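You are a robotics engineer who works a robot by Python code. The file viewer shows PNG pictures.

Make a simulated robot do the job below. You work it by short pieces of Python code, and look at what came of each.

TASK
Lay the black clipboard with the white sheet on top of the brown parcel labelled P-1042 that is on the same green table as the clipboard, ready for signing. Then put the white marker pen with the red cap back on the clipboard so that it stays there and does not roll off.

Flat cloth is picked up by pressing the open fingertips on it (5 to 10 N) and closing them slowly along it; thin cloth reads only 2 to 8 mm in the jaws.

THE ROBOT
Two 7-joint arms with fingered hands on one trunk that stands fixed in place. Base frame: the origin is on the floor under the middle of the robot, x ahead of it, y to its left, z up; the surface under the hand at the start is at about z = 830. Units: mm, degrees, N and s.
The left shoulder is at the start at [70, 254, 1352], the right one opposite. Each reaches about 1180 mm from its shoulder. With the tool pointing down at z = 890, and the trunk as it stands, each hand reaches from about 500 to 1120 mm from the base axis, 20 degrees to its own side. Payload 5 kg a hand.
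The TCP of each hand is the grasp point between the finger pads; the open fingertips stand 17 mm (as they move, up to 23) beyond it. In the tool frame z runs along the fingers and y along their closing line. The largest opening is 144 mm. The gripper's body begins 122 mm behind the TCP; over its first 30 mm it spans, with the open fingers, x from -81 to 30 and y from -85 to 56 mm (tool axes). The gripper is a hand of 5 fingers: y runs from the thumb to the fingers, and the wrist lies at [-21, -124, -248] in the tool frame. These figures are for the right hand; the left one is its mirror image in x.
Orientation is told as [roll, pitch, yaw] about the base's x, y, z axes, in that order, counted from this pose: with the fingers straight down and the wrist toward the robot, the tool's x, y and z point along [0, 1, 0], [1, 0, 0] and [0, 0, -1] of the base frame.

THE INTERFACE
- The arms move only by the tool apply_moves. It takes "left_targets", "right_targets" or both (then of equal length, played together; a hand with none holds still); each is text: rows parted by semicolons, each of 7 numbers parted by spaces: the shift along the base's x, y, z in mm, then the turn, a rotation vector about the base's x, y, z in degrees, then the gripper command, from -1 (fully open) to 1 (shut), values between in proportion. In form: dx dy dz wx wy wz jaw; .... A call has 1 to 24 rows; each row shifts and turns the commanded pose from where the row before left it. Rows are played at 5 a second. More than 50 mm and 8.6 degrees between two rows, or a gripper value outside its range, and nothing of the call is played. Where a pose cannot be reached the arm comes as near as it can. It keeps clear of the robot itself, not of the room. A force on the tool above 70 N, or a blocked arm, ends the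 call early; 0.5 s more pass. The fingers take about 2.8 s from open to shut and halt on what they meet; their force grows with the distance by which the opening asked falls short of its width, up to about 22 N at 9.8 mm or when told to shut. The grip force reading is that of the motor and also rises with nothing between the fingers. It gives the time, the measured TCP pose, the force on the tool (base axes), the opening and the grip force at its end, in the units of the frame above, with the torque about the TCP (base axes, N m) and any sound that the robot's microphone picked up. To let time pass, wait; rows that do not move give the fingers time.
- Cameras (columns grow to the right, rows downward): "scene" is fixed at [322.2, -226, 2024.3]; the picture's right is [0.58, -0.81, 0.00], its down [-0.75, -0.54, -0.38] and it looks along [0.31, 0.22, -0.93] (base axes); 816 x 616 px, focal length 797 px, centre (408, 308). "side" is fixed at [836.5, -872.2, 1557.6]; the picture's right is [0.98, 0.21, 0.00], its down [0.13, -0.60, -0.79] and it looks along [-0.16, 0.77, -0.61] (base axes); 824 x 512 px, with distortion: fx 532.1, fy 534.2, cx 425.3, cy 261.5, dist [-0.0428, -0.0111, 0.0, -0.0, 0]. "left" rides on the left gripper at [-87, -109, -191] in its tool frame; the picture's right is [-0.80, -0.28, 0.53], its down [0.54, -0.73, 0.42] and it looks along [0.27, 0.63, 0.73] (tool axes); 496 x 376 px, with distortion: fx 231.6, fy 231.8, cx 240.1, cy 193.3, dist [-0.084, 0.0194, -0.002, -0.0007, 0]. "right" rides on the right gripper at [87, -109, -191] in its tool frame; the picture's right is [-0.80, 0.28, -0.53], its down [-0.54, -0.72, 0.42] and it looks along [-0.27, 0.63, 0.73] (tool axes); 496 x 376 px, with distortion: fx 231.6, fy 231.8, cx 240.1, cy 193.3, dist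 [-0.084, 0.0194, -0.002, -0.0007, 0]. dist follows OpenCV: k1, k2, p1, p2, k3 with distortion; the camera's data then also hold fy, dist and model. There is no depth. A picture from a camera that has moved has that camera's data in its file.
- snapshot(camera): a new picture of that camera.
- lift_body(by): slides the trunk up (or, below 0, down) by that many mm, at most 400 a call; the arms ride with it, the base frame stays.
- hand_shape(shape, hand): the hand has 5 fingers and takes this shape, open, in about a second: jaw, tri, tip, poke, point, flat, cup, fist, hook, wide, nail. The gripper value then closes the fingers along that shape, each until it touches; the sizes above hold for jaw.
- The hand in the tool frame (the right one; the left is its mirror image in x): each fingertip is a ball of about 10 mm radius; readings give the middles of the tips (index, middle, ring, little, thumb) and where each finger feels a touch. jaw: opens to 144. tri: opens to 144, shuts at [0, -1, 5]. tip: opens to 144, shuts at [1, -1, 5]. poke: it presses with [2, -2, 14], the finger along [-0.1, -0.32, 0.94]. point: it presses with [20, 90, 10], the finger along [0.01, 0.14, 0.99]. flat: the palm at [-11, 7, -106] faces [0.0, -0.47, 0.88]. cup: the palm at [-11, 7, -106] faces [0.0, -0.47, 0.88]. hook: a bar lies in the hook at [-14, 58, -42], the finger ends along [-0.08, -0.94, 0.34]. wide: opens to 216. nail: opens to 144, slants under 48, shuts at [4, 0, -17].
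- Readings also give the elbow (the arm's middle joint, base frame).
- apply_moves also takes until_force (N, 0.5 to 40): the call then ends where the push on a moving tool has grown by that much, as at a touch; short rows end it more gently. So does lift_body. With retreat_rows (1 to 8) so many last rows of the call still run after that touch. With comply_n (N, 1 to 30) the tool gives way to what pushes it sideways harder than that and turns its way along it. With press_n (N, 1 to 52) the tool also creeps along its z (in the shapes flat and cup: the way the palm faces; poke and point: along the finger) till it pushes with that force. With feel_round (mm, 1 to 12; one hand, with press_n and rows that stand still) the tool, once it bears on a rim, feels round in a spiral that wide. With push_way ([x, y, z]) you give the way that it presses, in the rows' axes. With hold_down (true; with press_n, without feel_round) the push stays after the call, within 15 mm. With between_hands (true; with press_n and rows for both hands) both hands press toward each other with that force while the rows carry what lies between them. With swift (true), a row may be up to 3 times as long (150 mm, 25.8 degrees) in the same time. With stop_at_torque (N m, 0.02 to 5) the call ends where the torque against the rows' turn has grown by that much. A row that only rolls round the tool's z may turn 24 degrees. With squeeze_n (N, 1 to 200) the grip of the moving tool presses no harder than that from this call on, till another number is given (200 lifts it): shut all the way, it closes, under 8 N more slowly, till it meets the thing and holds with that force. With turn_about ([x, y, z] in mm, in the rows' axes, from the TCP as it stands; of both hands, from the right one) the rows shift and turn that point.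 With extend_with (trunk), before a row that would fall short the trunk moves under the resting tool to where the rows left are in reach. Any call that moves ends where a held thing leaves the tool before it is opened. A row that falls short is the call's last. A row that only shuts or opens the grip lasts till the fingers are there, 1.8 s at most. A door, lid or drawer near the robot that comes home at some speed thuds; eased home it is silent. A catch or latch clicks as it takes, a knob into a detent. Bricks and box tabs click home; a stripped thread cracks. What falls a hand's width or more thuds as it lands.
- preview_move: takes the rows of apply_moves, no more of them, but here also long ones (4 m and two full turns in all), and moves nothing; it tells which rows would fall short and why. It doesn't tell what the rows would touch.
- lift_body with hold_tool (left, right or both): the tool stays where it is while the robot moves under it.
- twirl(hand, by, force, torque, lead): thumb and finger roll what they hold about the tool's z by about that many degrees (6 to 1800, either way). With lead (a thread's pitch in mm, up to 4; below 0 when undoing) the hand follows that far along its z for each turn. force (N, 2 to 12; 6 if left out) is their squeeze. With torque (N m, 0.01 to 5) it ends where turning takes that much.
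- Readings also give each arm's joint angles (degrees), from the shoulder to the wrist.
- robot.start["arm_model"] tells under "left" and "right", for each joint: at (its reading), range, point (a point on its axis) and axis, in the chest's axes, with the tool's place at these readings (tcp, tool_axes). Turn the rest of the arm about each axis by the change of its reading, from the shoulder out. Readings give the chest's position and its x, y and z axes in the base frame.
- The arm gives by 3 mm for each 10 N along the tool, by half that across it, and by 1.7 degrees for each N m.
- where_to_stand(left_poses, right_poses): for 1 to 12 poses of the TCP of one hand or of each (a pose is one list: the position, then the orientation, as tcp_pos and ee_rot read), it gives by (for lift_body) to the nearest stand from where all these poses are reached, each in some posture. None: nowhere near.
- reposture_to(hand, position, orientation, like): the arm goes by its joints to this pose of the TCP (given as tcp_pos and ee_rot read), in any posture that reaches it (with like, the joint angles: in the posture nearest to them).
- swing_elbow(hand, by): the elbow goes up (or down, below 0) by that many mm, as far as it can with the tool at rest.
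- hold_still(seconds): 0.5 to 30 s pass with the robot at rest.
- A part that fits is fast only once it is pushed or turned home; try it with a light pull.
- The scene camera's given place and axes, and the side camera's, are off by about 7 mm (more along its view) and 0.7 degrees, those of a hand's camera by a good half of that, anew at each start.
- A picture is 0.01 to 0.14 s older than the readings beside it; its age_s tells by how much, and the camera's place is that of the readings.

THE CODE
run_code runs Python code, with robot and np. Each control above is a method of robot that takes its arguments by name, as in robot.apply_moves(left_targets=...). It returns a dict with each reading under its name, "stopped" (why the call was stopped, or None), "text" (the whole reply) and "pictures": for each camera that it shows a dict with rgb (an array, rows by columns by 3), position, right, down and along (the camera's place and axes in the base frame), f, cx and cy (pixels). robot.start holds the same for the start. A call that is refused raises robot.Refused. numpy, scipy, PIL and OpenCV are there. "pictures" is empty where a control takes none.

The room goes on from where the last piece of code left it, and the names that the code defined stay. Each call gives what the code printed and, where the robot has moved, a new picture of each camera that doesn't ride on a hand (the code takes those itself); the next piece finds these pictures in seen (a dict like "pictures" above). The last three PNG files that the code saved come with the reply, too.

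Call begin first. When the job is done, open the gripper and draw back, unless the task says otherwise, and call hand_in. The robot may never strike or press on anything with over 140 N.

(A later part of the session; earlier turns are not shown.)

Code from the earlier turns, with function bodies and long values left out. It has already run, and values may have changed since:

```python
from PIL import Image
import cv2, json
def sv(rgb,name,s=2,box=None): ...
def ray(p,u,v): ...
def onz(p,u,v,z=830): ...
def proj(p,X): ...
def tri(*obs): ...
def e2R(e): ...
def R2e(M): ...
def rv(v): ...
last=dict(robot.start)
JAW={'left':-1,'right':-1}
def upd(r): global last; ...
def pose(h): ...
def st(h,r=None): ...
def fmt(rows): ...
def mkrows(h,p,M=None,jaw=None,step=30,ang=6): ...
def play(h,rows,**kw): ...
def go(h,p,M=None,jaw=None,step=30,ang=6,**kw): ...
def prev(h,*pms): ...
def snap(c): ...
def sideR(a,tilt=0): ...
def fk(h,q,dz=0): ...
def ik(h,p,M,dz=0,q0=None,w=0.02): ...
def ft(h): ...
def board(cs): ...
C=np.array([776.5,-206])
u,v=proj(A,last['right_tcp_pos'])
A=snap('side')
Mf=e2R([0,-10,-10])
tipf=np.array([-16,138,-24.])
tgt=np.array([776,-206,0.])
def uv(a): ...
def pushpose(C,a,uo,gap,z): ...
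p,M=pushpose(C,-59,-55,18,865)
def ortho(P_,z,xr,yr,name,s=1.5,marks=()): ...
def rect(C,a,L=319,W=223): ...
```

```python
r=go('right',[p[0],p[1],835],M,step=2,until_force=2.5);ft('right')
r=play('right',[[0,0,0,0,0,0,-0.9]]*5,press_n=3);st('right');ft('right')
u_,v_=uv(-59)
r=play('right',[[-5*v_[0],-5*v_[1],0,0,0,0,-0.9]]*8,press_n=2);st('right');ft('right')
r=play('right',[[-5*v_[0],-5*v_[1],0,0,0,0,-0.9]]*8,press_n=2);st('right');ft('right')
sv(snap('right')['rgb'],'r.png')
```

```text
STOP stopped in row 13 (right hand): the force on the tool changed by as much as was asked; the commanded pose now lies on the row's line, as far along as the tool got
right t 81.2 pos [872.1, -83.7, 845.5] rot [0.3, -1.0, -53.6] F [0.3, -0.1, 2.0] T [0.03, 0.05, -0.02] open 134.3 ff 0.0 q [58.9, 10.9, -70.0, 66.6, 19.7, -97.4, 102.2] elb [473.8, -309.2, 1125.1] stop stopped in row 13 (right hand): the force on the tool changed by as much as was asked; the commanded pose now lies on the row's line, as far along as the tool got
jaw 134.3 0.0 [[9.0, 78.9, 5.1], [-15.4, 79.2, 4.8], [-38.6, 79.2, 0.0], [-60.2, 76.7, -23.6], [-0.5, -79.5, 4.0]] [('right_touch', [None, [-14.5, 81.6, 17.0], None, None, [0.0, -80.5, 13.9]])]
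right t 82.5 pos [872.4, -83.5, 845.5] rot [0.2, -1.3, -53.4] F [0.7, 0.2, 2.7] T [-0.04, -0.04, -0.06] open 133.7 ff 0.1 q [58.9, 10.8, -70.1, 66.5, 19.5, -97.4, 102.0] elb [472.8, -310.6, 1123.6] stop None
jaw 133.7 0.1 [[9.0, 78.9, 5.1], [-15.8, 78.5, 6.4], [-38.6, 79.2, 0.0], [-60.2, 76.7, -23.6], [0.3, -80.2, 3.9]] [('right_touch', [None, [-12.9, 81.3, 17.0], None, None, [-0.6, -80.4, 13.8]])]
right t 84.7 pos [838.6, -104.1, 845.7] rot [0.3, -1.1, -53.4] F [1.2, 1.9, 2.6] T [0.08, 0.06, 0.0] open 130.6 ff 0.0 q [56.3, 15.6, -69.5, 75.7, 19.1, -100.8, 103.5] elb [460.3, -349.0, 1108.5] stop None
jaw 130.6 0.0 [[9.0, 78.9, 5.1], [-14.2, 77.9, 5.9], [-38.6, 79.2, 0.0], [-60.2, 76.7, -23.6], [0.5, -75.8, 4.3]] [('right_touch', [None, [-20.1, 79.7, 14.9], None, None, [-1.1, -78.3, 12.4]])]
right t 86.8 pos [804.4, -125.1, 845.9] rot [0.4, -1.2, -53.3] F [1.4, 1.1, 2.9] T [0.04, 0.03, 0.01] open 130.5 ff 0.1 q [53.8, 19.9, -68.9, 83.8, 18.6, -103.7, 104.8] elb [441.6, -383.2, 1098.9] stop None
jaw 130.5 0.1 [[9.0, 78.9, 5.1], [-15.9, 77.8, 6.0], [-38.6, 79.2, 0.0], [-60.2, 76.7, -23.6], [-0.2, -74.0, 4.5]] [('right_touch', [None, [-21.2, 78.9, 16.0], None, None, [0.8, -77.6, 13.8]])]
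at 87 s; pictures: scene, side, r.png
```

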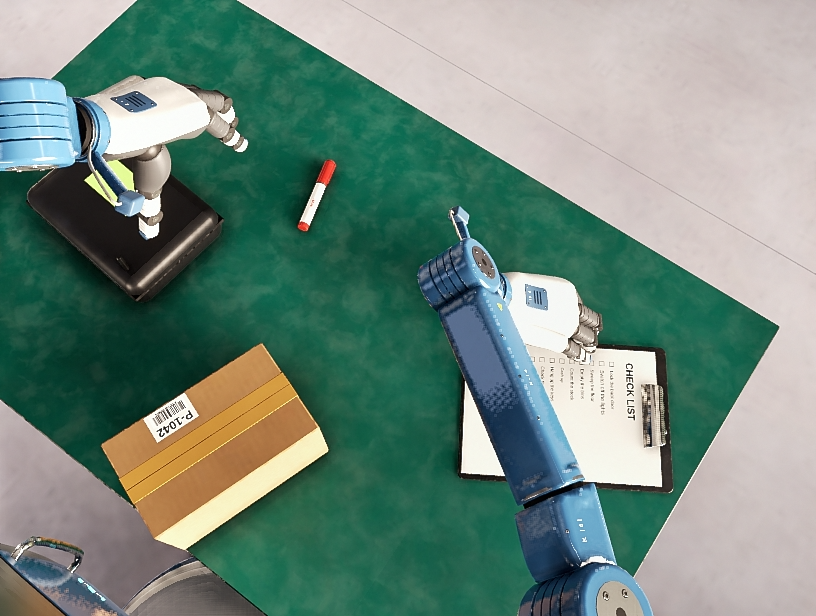

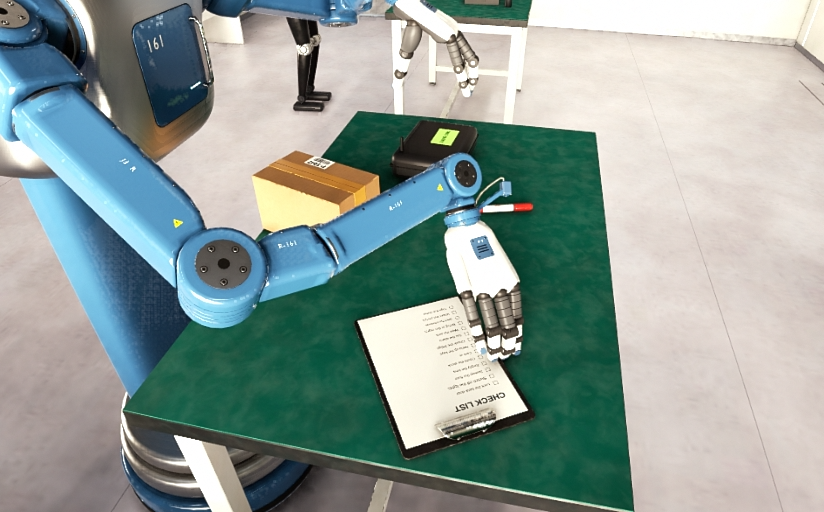

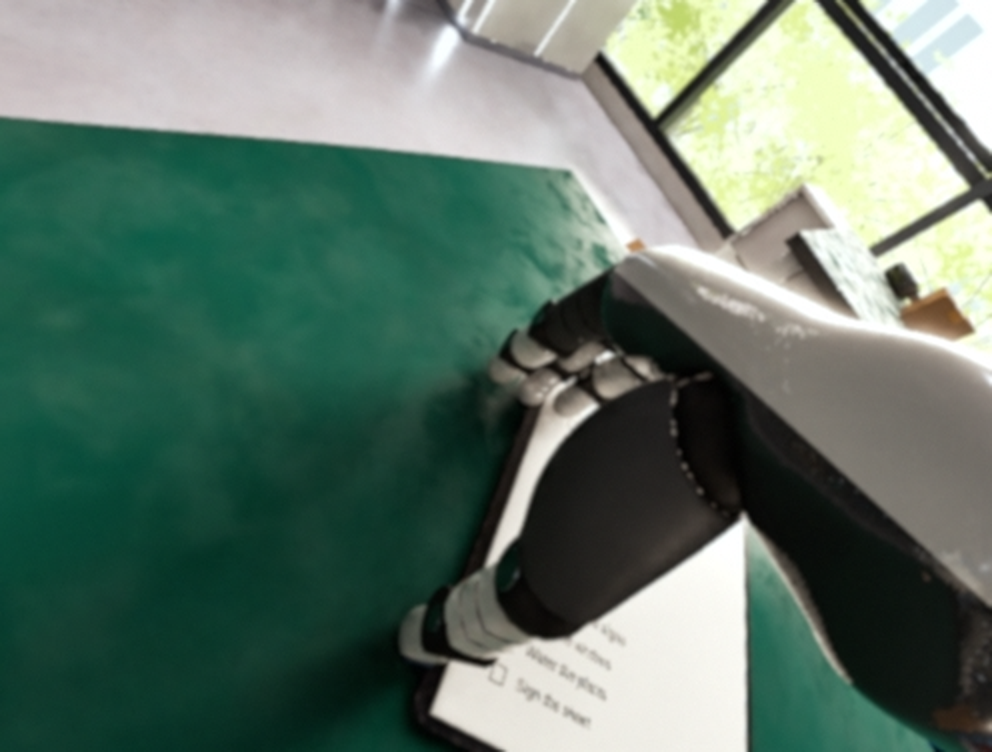

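```python
def arc(h,icr,deg,n,jaw,**kw):
    p,M=pose(h);rows=[];q=p[:2]-icr
    for i in range(n):
        q2=rv([0,0,deg/n])[:2,:2]@q;rows.append([*(q2-q),0,0,0,deg/n,jaw]);q=q2
    r=play(h,rows,**kw);st(h);ft(h);return r
def bs(cam,pts,z=834): return np.array([onz(cam,*q,z)[:2] for q in pts])
print(bs(seen['side'],[(355,319),(406,461),(537,417)]))
r=play('right',[[-5*v_[0],-5*v_[1],0,0,0,0,-0.9]]*8,press_n=2)
Cn=np.array([723,-238])-40*v_
arc('right',Cn+150*u_,20,16,-0.9,press_n=2)
D3=snap('side');u2,v2=uv(-39)
Cn2=Cn+150*u_-150*u2
ortho(D3,834,(400,950),(-520,0),'a.png',marks=[rect(Cn2,-39)]);print(Cn2)
```

```text
[[ 546.  -162.3]
 [ 715.5 -440. ]
 [ 905.1 -319.7]]
right t 94.3 pos [684.5, -159.6, 845.9] rot [0.1, -0.9, -33.5] F [1.1, 1.7, 2.7] T [0.02, 0.01, -0.06] open 128.4 ff 0.1 q [47.0, 35.3, -71.1, 110.0, 17.2, -99.5, 96.8] elb [371.1, -496.5, 1084.9] stop None
jaw 128.4 0.1 [[9.0, 78.9, 5.1], [-15.1, 78.7, 5.9], [-38.6, 79.2, 0.0], [-60.2, 76.7, -23.6], [-0.2, -73.6, 3.5]] [('right_touch', [None, [-10.8, 80.4, 17.1], None, None, [-2.7, -79.6, 13.1]])]
Traceback (most recent call last):
  File "code13", line 14, in <module>
    ortho(D3,834,(400,950),(-520,0),'a.png',marks=[rect(Cn2,-39)]);print(Cn2)
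    ~~~~~^^^^^^^^^^^^^^^^^^^^^^^^^^^^^^^^^^^^^^^^^^^^^^^^^^^^^^^^^
  File "code11", line 23, in ortho
    r=int((xr[1]-gx)*s);im[r,::4]=(255,0,255);cv2.putText(im,str(gx),(2,r-2),0,0.4,(255,255,0),1)
                        ~~^^^^^^^
IndexError: index 825 is out of bounds for axis 0 with size 825
at 94 s; pictures: scene, side
```

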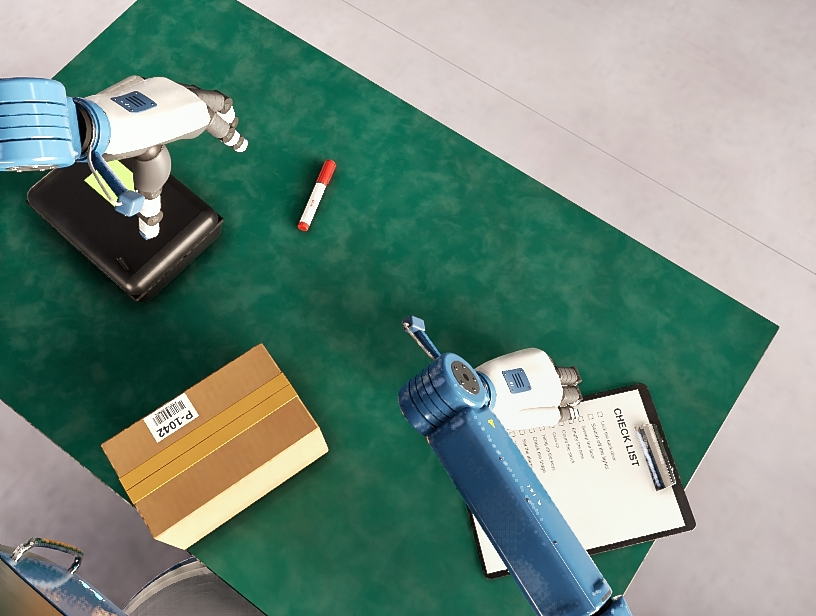

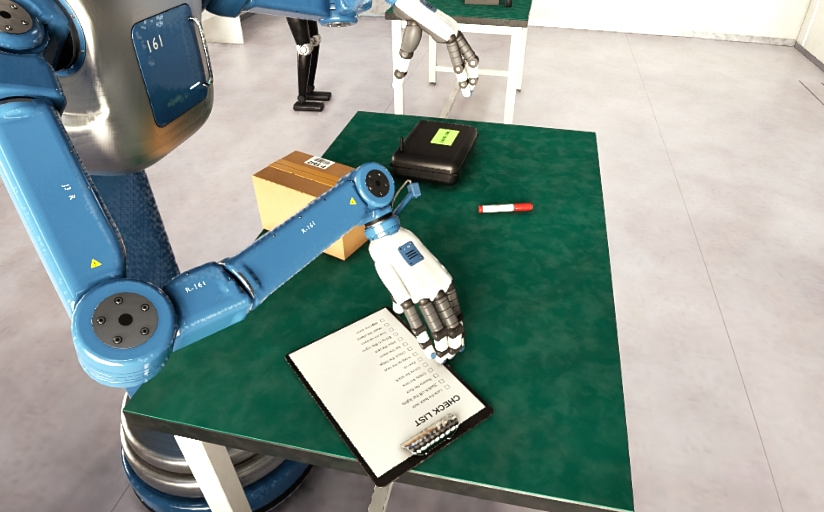

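```python
_o=ortho
def ortho(P_,z,xr,yr,name,s=1.5,marks=()): return _o(P_,z,(xr[0]+1,xr[1]),(yr[0]+1,yr[1]),name,s,marks)
cs=bs(D3,[(386,305),(284,356),(379,490),(496,412)]);print(cs,board(cs),Cn2)
ortho(D3,834,(400,950),(-560,0),'a.png',marks=[rect(Cn2,-39)]);
```

```text
[[ 594.6 -110.6]
 [ 449.2 -281.6]
 [ 688.3 -493.3]
 [ 838.8 -323.4]] (array([ 642.7, -302.2]), np.float64(-41.2945589330092), np.float64(321.56923138104133), np.float64(225.73799301433553)) [ 649.4 -292.8]
at 94 s; pictures: a.png
```

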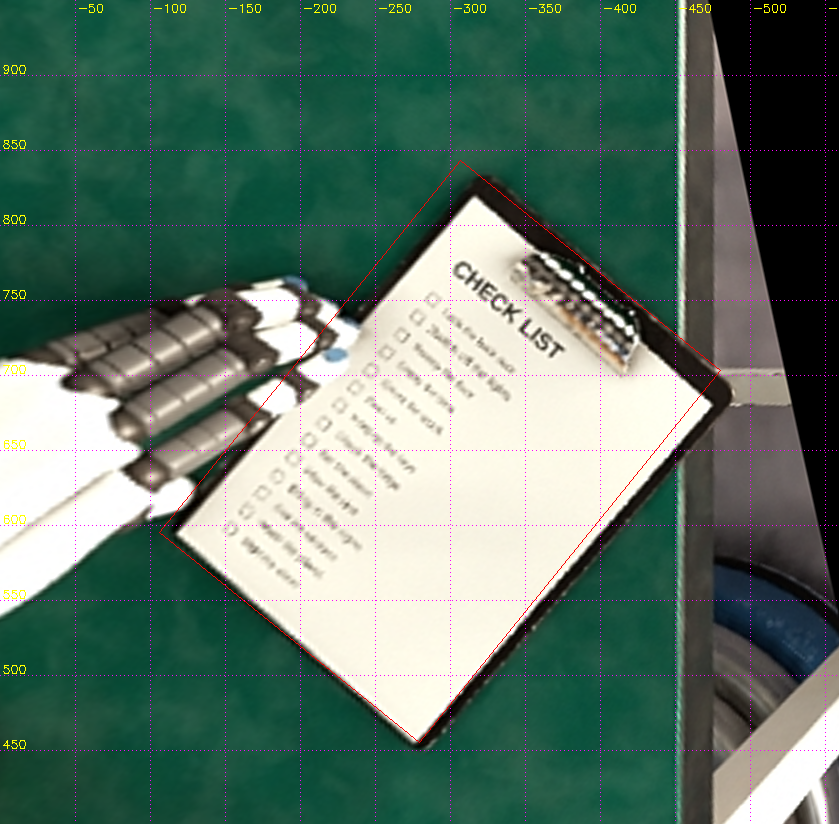

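```python
Cn=np.array([643,-302.]);u2,v2=uv(-41.3)
arc('right',Cn+170*u2,19,16,-0.9,press_n=2)
D3=snap('side');Cn2=Cn+190*u2-190*uv(-22)[0];print(Cn2)
ortho(D3,834,(350,900),(-600,-50),'a.png',marks=[rect(Cn2,-22)]);
```

```text
right t 100.2 pos [608.9, -202.2, 845.3] rot [0.2, -0.9, -14.4] F [0.0, 1.0, 2.8] T [0.05, 0.04, -0.11] open 128.4 ff 0.0 q [43.0, 49.6, -73.2, 124.3, 16.5, -86.0, 86.5] elb [302.0, -585.2, 1120.4] stop None
jaw 128.4 0.0 [[9.0, 78.9, 5.1], [-16.4, 78.6, 6.2], [-38.6, 79.2, 0.0], [-60.2, 76.7, -23.6], [1.2, -71.4, 3.4]] [('right_touch', [None, [-12.7, 82.2, 16.6], None, None, [0.2, -78.6, 12.3]])]
[ 609.6 -356.2]
at 100 s; pictures: scene, side, a.png
```

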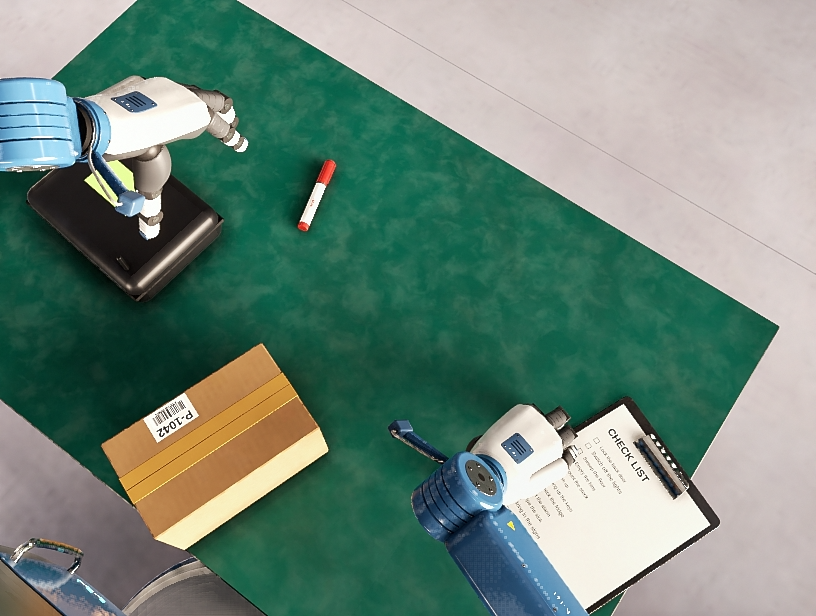

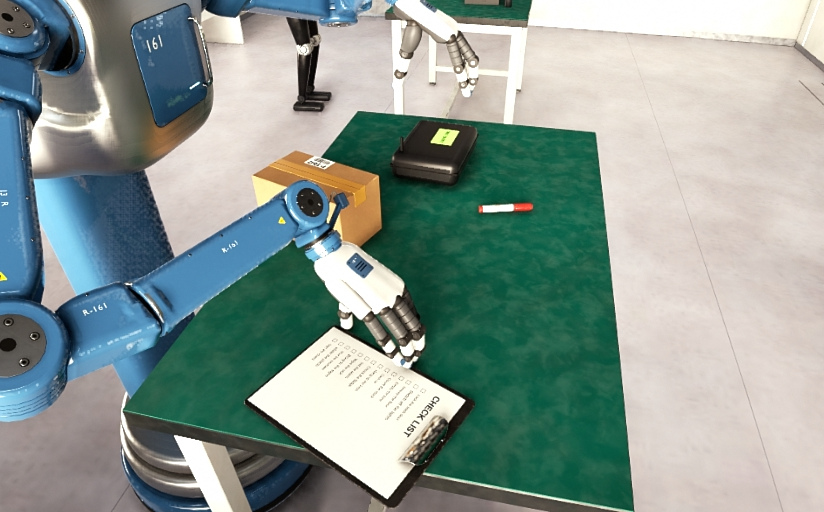

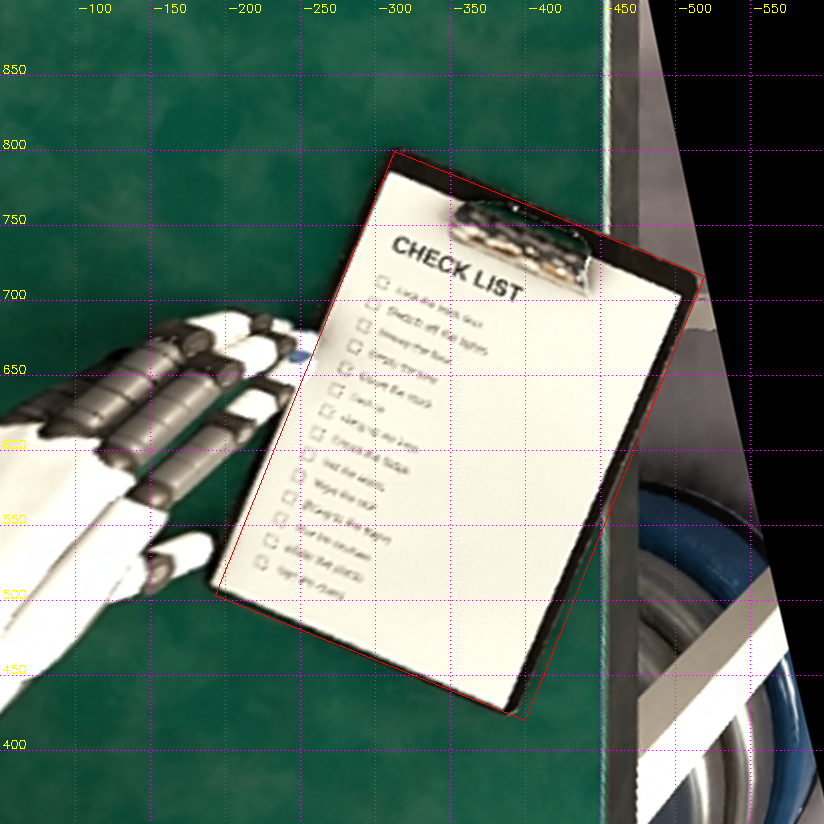

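```python
p,M=pose('right');u2,v2=uv(-23);Cn=np.array([611,-351.])
go('right',p+[*(10*v2),15],M,step=10)
go('right',p+[*(10*v2),70],M,jaw=-0.5)
M2=e2R([0,-1.0,62.7]);t=Cn+(160+8+22)*u2+15*v2
prev('right',([*t,915],M2),([*t,846],M2),([*(t-130*u2),846],M2))
go('right',[*t,915],M2)
go('right',[*t,862],M2,step=15)
go('right',[*t,838],M2,step=2,until_force=2);ft('right')
sv(snap('right')['rgb'],'r.png')
```

```text
right t 103.2 pos [612.7, -193.3, 860.0] rot [0.1, -1.0, -14.3] F [-0.8, 0.0, -0.5] T [0.02, 0.01, -0.01] open 133.2 ff 0.1 q [44.0, 48.6, -72.5, 124.8, 17.5, -88.0, 85.8] elb [310.8, -588.3, 1116.9] stop None
right t 104.1 pos [612.9, -190.7, 916.0] rot [0.2, -1.0, -14.3] F [0.5, 0.0, 1.8] T [0.04, 0.0, -0.01] open 110.7 ff 0.0 q [47.5, 49.2, -70.0, 128.6, 22.5, -92.6, 84.7] elb [323.4, -586.0, 1141.3] stop None
every row is in reach
right fingertips at the last pose, as now bent (base frame): [[696.0, -300.0, 841.0], [716.0, -309.0, 842.0], [737.0, -322.0, 847.0], [757.0, -332.0, 867.0], [642.0, -421.0, 840.0]]
right t 107.2 pos [793.8, -414.4, 912.5] rot [0.2, -1.4, 62.5] F [0.9, -1.1, -0.5] T [0.02, 0.0, -0.03] open 106.3 ff 0.2 q [60.3, 56.3, -67.4, 74.6, 107.2, -58.8, -57.6] elb [324.6, -626.0, 1223.2] stop None
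right t 108.6 pos [789.8, -412.2, 863.7] rot [-0.1, -0.8, 62.5] F [-0.4, -0.6, 1.2] T [-0.02, 0.03, 0.05] open 106.3 ff 0.0 q [56.8, 54.4, -67.2, 72.3, 106.0, -56.1, -59.9] elb [326.4, -615.4, 1199.7] stop None
STOP stopped in row 11 (right hand): the force on the tool changed by as much as was asked; the commanded pose now lies on the row's line, as far along as the tool got
right t 111.3 pos [793.1, -409.4, 845.8] rot [-0.1, -1.0, 63.1] F [0.5, -0.5, 2.0] T [0.05, -0.1, -0.02] open 106.2 ff 0.2 q [56.3, 53.3, -68.0, 70.3, 107.2, -55.3, -62.3] elb [330.4, -610.6, 1195.2] stop stopped in row 11 (right hand): the force on the tool changed by as much as was asked; the commanded pose now lies on the row's line, as far along as the tool got
jaw 106.2 0.2 [[7.9, 64.1, 4.9], [-15.5, 64.0, 6.3], [-39.4, 65.1, 0.1], [-60.8, 67.8, -20.2], [0.1, -65.3, 4.2]] [('right_touch', [None, [-10.0, 64.1, 18.1], None, None, None])]
at 111 s; pictures: scene, side, r.png
```

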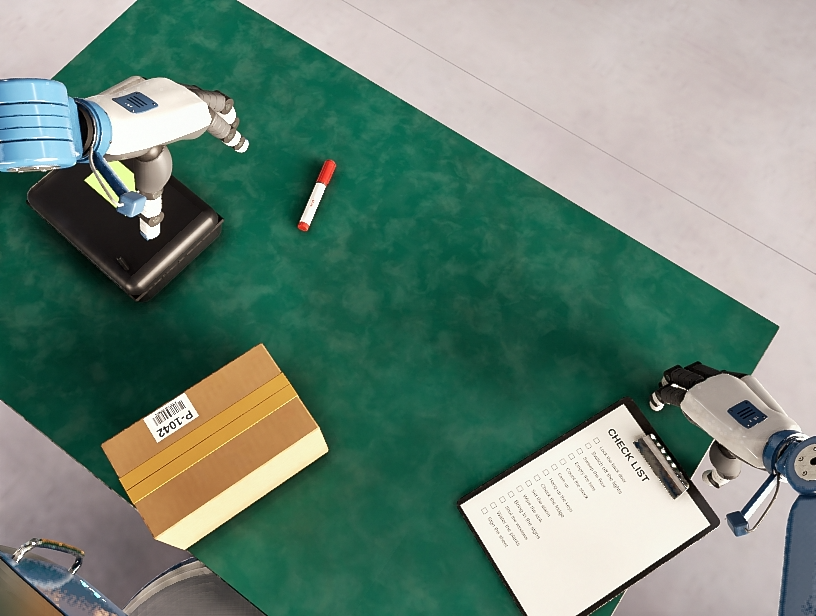

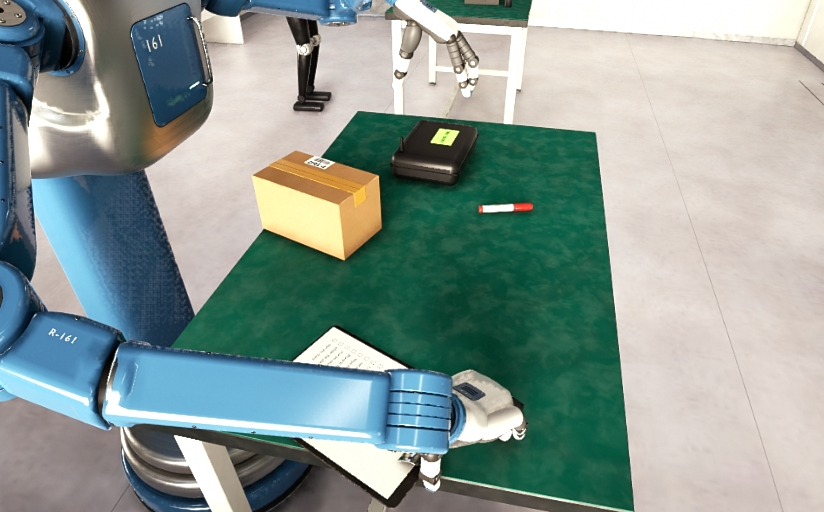

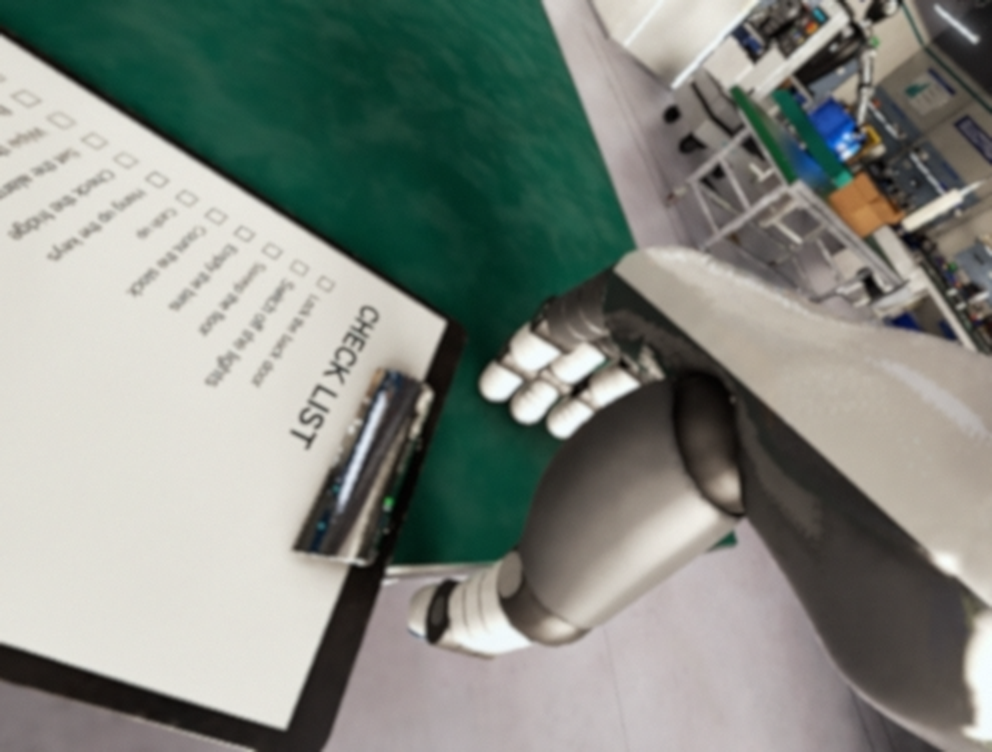

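```python
r=play('right',[[-5*u2[0],-5*u2[1],0,0,0,0,-0.5]]*12,press_n=2);st('right');ft('right')
r=play('right',[[-5*u2[0],-5*u2[1],0,0,0,0,-0.5]]*16,press_n=2);st('right');ft('right')
p,M=pose('right')
go('right',p+[*(10*u2),10],M,step=10)
go('right',p+[*(30*u2),90],M)
D3=snap('side');S3=snap('scene');Cn2=Cn-118*u2
ortho(S3,834,(250,800),(-550,0),'a.png',marks=[rect(Cn2,-23)]);print(Cn2)
```

```text
right t 114.2 pos [737.0, -387.9, 848.4] rot [-0.2, -0.6, 63.2] F [2.1, -1.3, 2.3] T [-0.1, 0.02, 0.11] open 104.6 ff 2.0 q [53.2, 59.0, -68.5, 83.1, 103.6, -51.0, -54.9] elb [293.5, -638.8, 1205.6] stop None
jaw 104.6 2.0 [[7.8, 60.2, 6.1], [-16.9, 62.0, 6.8], [-39.1, 63.5, -0.4], [-61.4, 65.8, -19.6], [-1.8, -59.6, 5.0]] [('right_touch', [[14.1, 62.7, 14.3], None, None, None, [3.3, -64.2, 14.2]])]
right t 117.8 pos [662.8, -355.3, 847.2] rot [-0.2, -0.8, 63.2] F [2.2, -0.1, 2.2] T [-0.09, -0.02, 0.05] open 108.4 ff 0.2 q [49.2, 65.4, -69.4, 97.6, 98.0, -45.0, -45.6] elb [247.9, -668.3, 1216.2] stop None
jaw 108.4 0.2 [[8.4, 63.5, 6.1], [-17.1, 64.4, 6.5], [-39.2, 65.3, 0.2], [-59.9, 65.6, -18.9], [-1.2, -63.2, 4.2]] [('right_touch', [[12.8, 66.4, 14.2], None, None, None, [3.7, -68.1, 13.4]])]
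right t 118.6 pos [672.4, -358.0, 856.1] rot [-0.1, -0.7, 63.1] F [-0.7, 0.7, -0.2] T [-0.02, 0.06, -0.04] open 109.4 ff 0.1 q [49.8, 65.1, -68.7, 96.5, 99.0, -46.4, -46.3] elb [252.6, -664.8, 1218.0] stop None
right t 119.7 pos [690.4, -368.9, 938.3] rot [-0.2, -0.7, 63.1] F [0.0, 0.1, 0.5] T [0.05, -0.04, 0.03] open 109.4 ff 0.1 q [54.7, 66.5, -65.0, 97.9, 100.5, -53.8, -43.5] elb [255.7, -670.7, 1244.7] stop None
[ 502.4 -304.9]
at 120 s; pictures: scene, side, a.png
```

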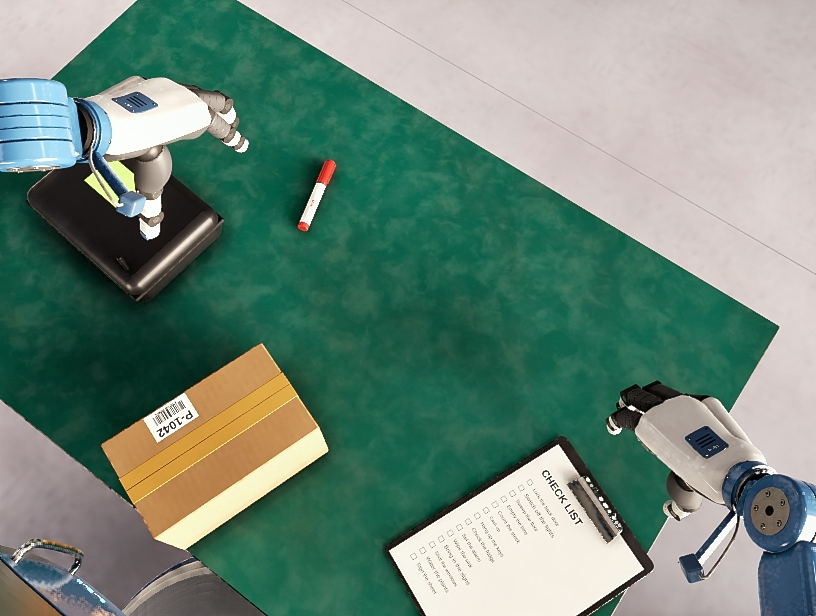

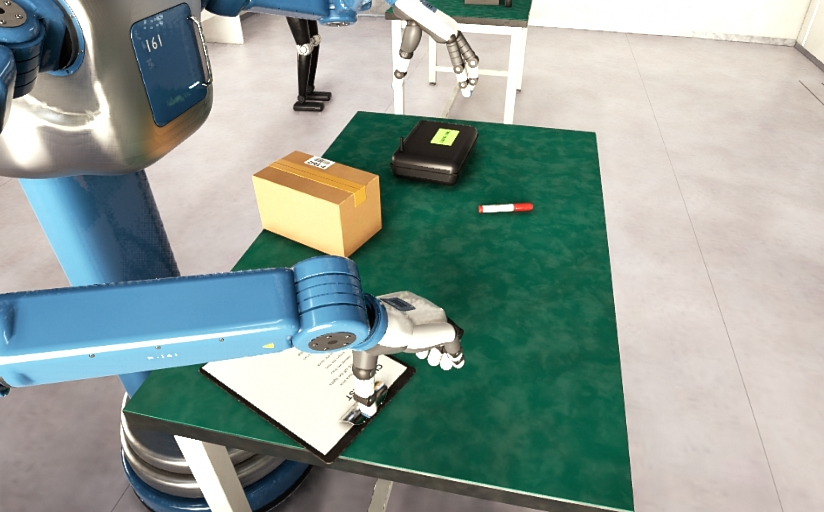

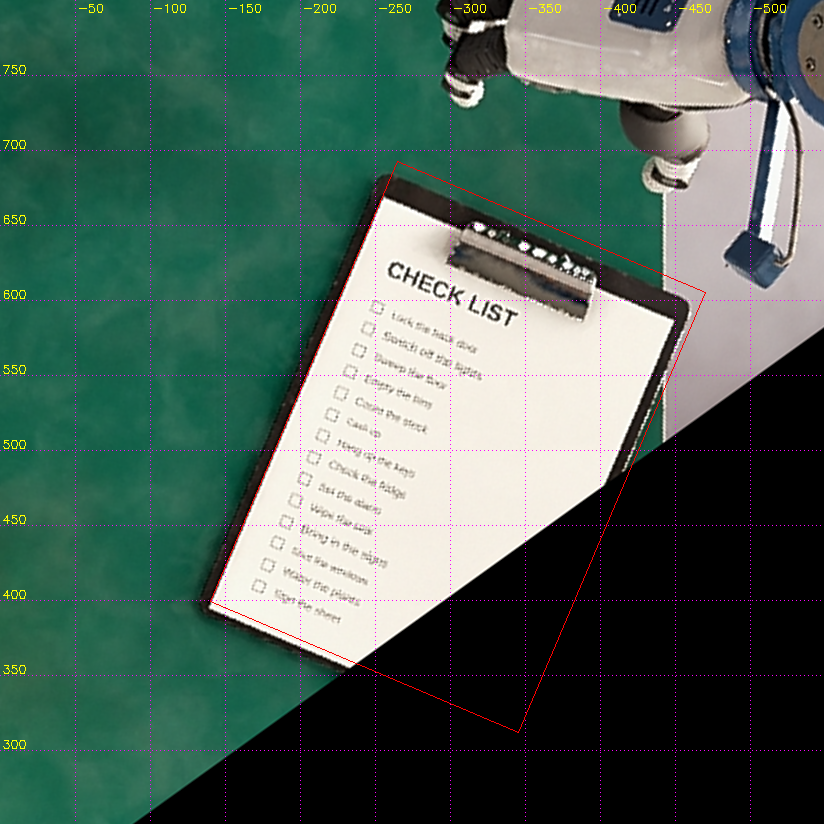

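```python
upd(robot.lift_body(by=70));st('right');st('left')
Cn=np.array([500,-300.]);an=-22.5;u2,v2=uv(an)
p,M=pushpose(Cn,an,-52,16,865);print(p)
p2,M2=pushpose([487,-414],0,-52,0,846)
prev('right',(p+[0,0,70],M),(p-[0,0,20],M),(p2,M2))
go('right',p+[0,0,80],M,jaw=-0.9)
go('right',p,M,step=15)
go('right',[p[0],p[1],838],M,step=2,until_force=2);ft('right')
sv(snap('right')['rgb'],'r.png')
```

```text
right t 121.1 pos [690.7, -367.9, 1007.6] rot [-0.1, -0.7, 63.2] F [0.0, -0.5, 0.3] T [0.0, 0.01, -0.03] open 109.4 ff 0.0 q [55.4, 66.5, -66.1, 97.8, 100.8, -53.4, -43.5] elb [257.1, -670.5, 1313.1] stop None
left t 121.1 pos [603.1, 310.8, 1200.8] rot [0.0, 0.3, 0.0] F [0.4, -0.4, -0.1] T [0.01, 0.0, 0.0] open 143.7 ff 0.1 q [45.6, 64.1, -34.5, 134.9, 54.8, -92.0, 54.2] elb [248.2, 665.4, 1291.4] stop None
[ 506.  -147.7  865. ]
every row is in reach
right fingertips at the last pose, as now bent (base frame): [[497.0, -272.0, 842.0], [499.0, -296.0, 842.0], [502.0, -319.0, 848.0], [504.0, -340.0, 867.0], [369.0, -293.0, 841.0]]
right t 124.4 pos [504.9, -148.3, 947.4] rot [-0.2, -1.5, -17.2] F [-0.3, 0.0, 0.2] T [0.01, -0.01, -0.02] open 134.5 ff 0.0 q [34.3, 43.3, -70.9, 136.8, 7.5, -104.6, 89.7] elb [283.1, -551.4, 1131.6] stop None
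right t 126.0 pos [507.4, -147.1, 863.0] rot [0.1, -1.0, -16.4] F [-0.1, -0.1, -0.1] T [0.0, 0.01, -0.02] open 134.5 ff 0.1 q [30.3, 43.5, -74.9, 129.0, 1.8, -94.9, 91.9] elb [261.1, -554.5, 1113.7] stop None
STOP stopped in row 12 (right hand): the force on the tool changed by as much as was asked; the commanded pose now lies on the row's line, as far along as the tool got
right t 128.8 pos [506.5, -147.3, 845.1] rot [0.1, -1.1, -16.3] F [0.9, 0.5, 1.9] T [0.09, 0.08, 0.02] open 136.7 ff 0.0 q [29.2, 43.1, -75.2, 127.1, 0.3, -93.3, 92.2] elb [257.2, -546.4, 1110.3] stop stopped in row 12 (right hand): the force on the tool changed by as much as was asked; the commanded pose now lies on the row's line, as far along as the tool got
jaw 136.7 0.0 [[8.3, 76.5, 6.2], [-16.3, 78.0, 6.3], [-39.1, 79.4, 0.7], [-62.1, 77.5, -24.7], [-0.2, -80.3, 4.4]] [('right_touch', [None, None, None, None, [0.0, -80.0, 14.5]])]
at 129 s; pictures: scene, side, r.png
```

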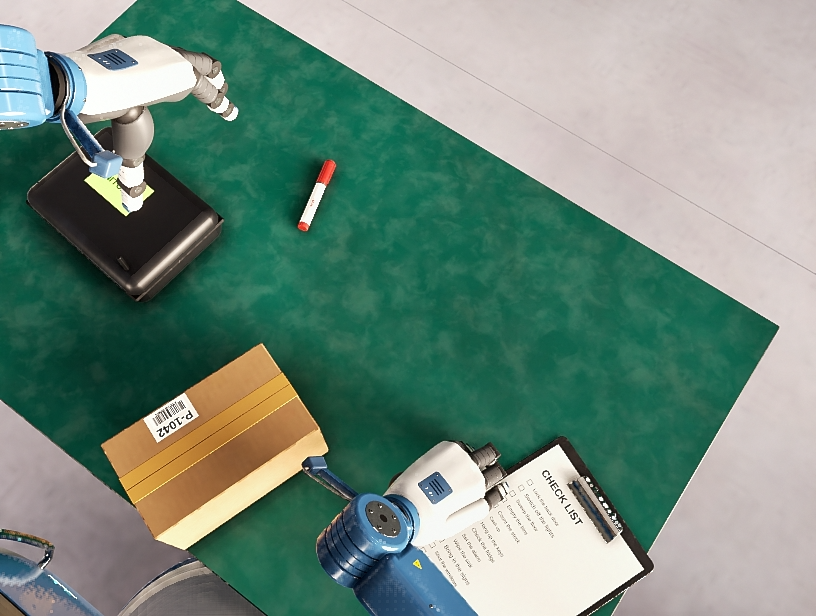

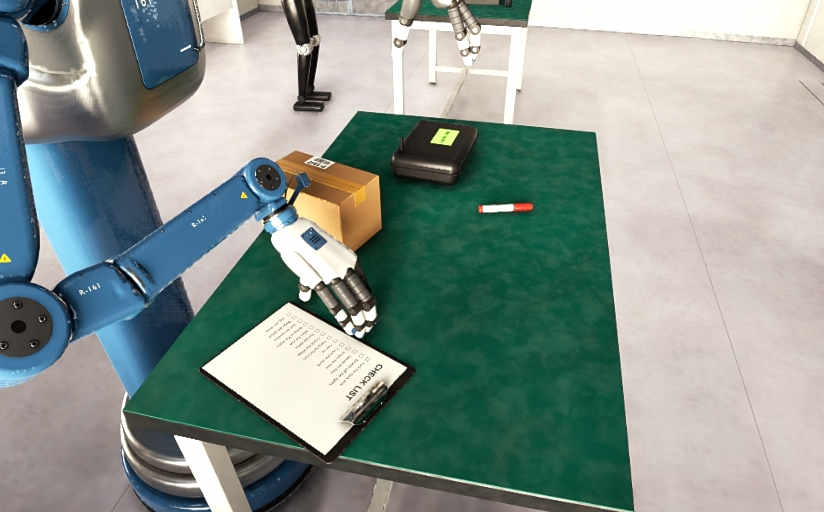

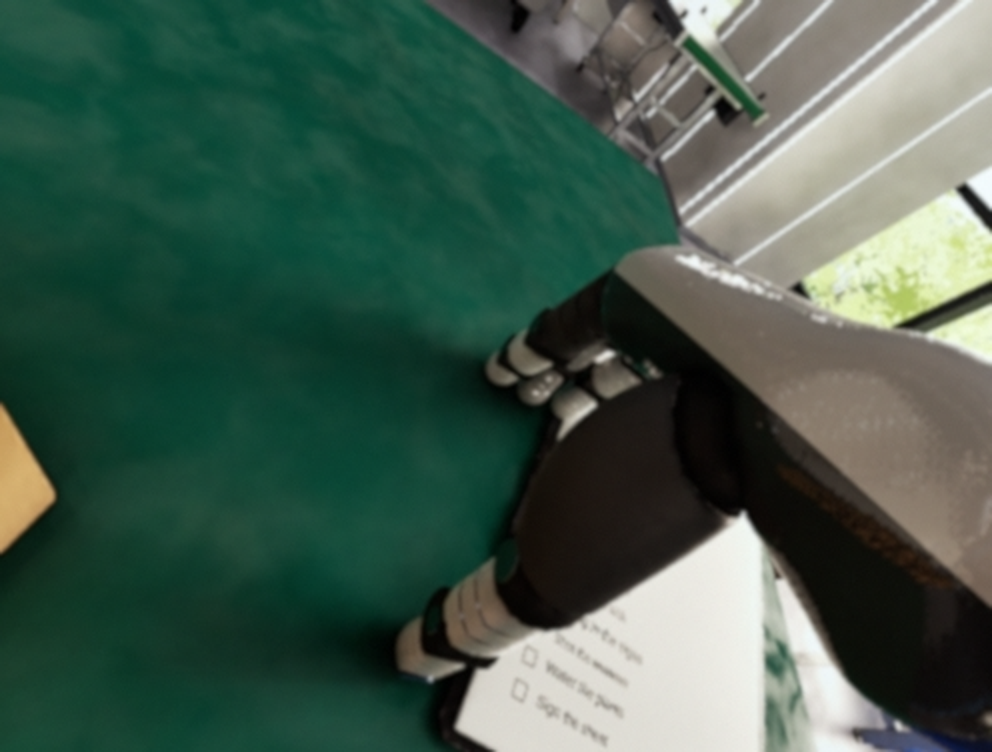

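```python
r=play('right',[[-4*v2[0],-4*v2[1],0,0,0,0,-0.9]]*4,press_n=2);st('right');ft('right')
arc('right',Cn+190*u2,22.5,20,-0.9,press_n=2)
D3=snap('side');Cn2=Cn+190*u2-190*uv(0)[0];print(Cn2)
ortho(D3,834,(250,750),(-600,-150),'a.png',s=2,marks=[rect(Cn2,0)]);
```

```text
right t 130.1 pos [499.9, -161.3, 846.7] rot [0.0, -1.2, -16.6] F [0.6, 1.7, 2.1] T [-0.01, -0.03, -0.08] open 132.4 ff 0.0 q [28.2, 45.2, -74.9, 128.3, -0.1, -92.2, 92.5] elb [244.5, -560.2, 1115.9] stop None
jaw 132.4 0.0 [[8.3, 76.5, 6.2], [-16.3, 79.3, 5.7], [-39.1, 79.4, 0.7], [-62.1, 77.5, -24.7], [0.5, -79.5, 3.0]] [('right_touch', [None, [-9.4, 82.2, 17.1], None, None, [-3.7, -85.8, 11.1]])]
right t 134.6 pos [432.1, -244.5, 845.6] rot [0.3, -0.9, 5.2] F [-0.1, 1.1, 2.2] T [-0.01, 0.05, -0.1] open 131.2 ff 0.2 q [24.9, 66.4, -78.5, 135.7, -2.5, -65.2, 82.3] elb [167.0, -671.1, 1228.4] stop None
jaw 131.2 0.2 [[8.3, 76.5, 6.2], [-14.5, 78.1, 4.8], [-39.1, 79.4, 0.7], [-62.1, 77.5, -24.7], [1.2, -74.2, 3.9]] [('right_touch', [None, [-13.9, 81.4, 16.6], None, None, [-1.2, -78.3, 13.3]])]
[ 485.5 -372.7]
at 135 s; pictures: scene, side, a.png
```

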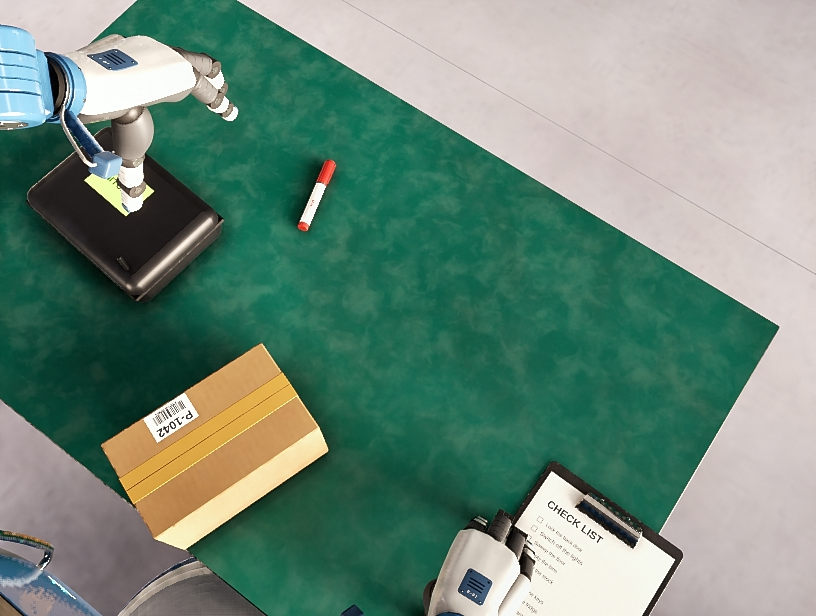

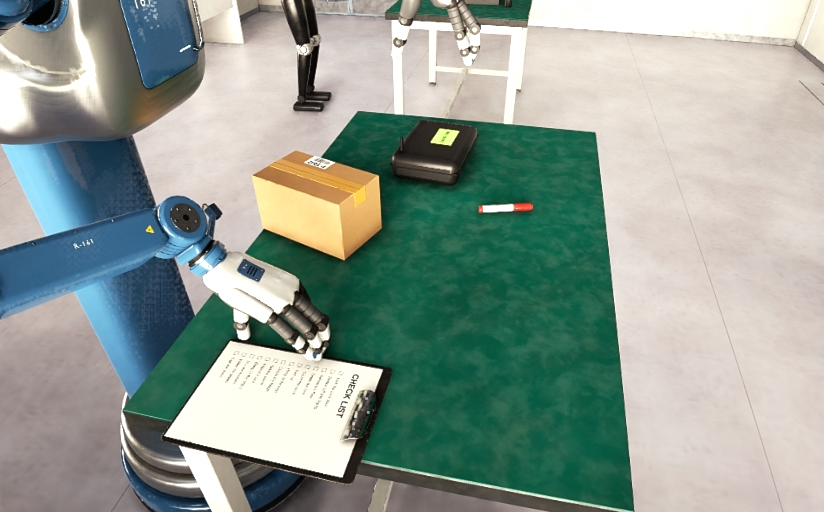

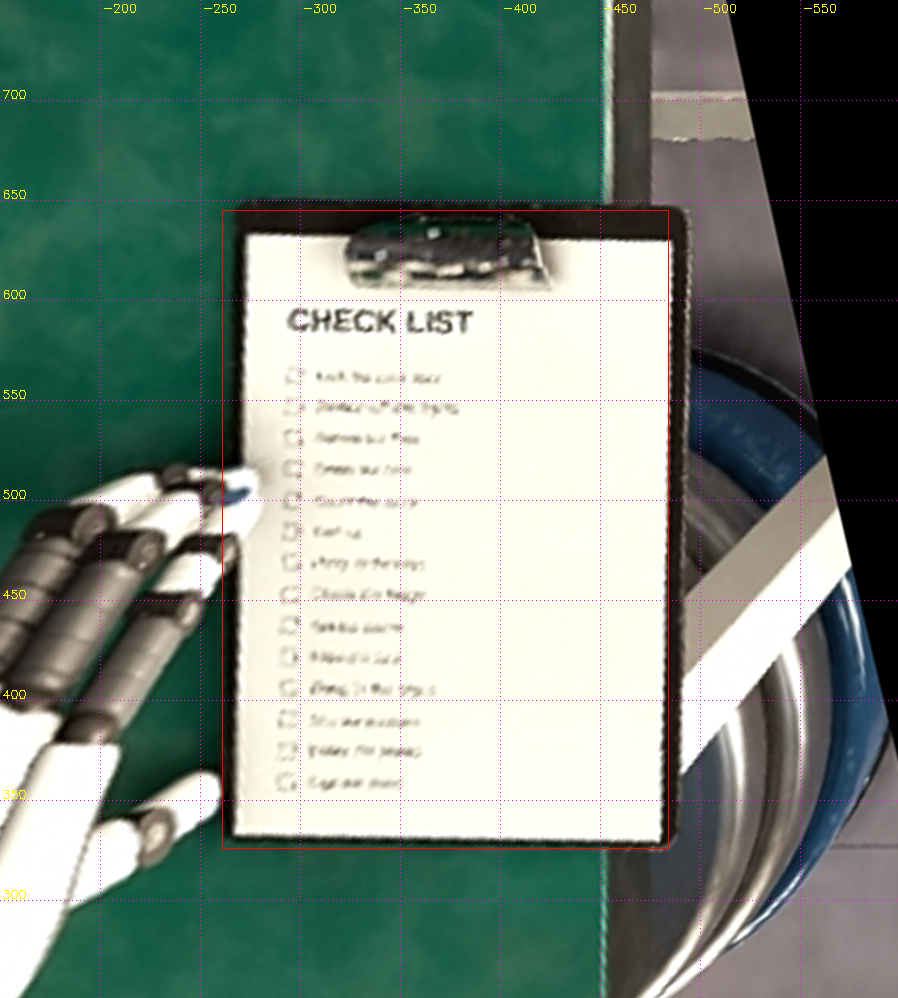

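```python
r=play('right',[[0,-41/14,0,0,0,1/14,-0.9]]*14,press_n=2);st('right');ft('right')
p,M=pose('right')
go('right',p+[0,10,6],M,step=6)
go('right',p+[30,20,70],M,step=20)
go('right',[620,-260,1000],e2R([0,0,10]))
D3=snap('side');S3=snap('scene')
ortho(D3,834,(250,750),(-600,-150),'a.png',s=2,marks=[rect([487,-419],0)]);
ortho(S3,834,(250,750),(-600,-150),'b.png',s=2,marks=[rect([487,-419],0)]);
```

```text
right t 137.9 pos [432.8, -285.2, 846.1] rot [0.2, -0.9, 6.8] F [0.2, 2.5, 2.5] T [0.01, 0.26, 0.05] open 132.2 ff 0.1 q [24.2, 72.2, -77.8, 135.0, -2.1, -57.9, 82.0] elb [148.2, -690.2, 1267.1] stop None
jaw 132.2 0.1 [[8.3, 76.5, 6.2], [-16.2, 79.0, 4.9], [-39.1, 79.4, 0.7], [-62.1, 77.5, -24.7], [-0.5, -72.9, 4.4]] [('right_touch', [None, [-21.6, 81.1, 16.1], None, None, [3.1, -78.1, 15.5]])]
right t 138.8 pos [431.7, -275.7, 851.6] rot [0.1, -1.0, 6.7] F [0.2, -0.2, 0.1] T [-0.04, 0.03, -0.02] open 134.3 ff 0.0 q [24.3, 71.3, -77.6, 135.9, -2.0, -59.9, 81.7] elb [150.0, -684.9, 1261.9] stop None
right t 140.1 pos [463.0, -265.6, 915.0] rot [0.1, -1.0, 6.6] F [-0.1, 0.3, 1.1] T [0.0, 0.03, 0.02] open 135.6 ff 0.2 q [30.1, 71.7, -73.4, 140.2, 9.0, -64.6, 76.3] elb [168.1, -686.1, 1274.6] stop None
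right t 141.7 pos [620.1, -259.6, 1001.2] rot [0.2, 0.2, 10.0] F [-0.2, 0.7, -0.4] T [-0.04, -0.04, 0.02] open 135.6 ff 0.1 q [48.2, 64.0, -66.8, 127.3, 36.9, -65.7, 56.9] elb [252.7, -660.5, 1278.8] stop None
at 142 s; pictures: scene, side, a.png, b.png
```

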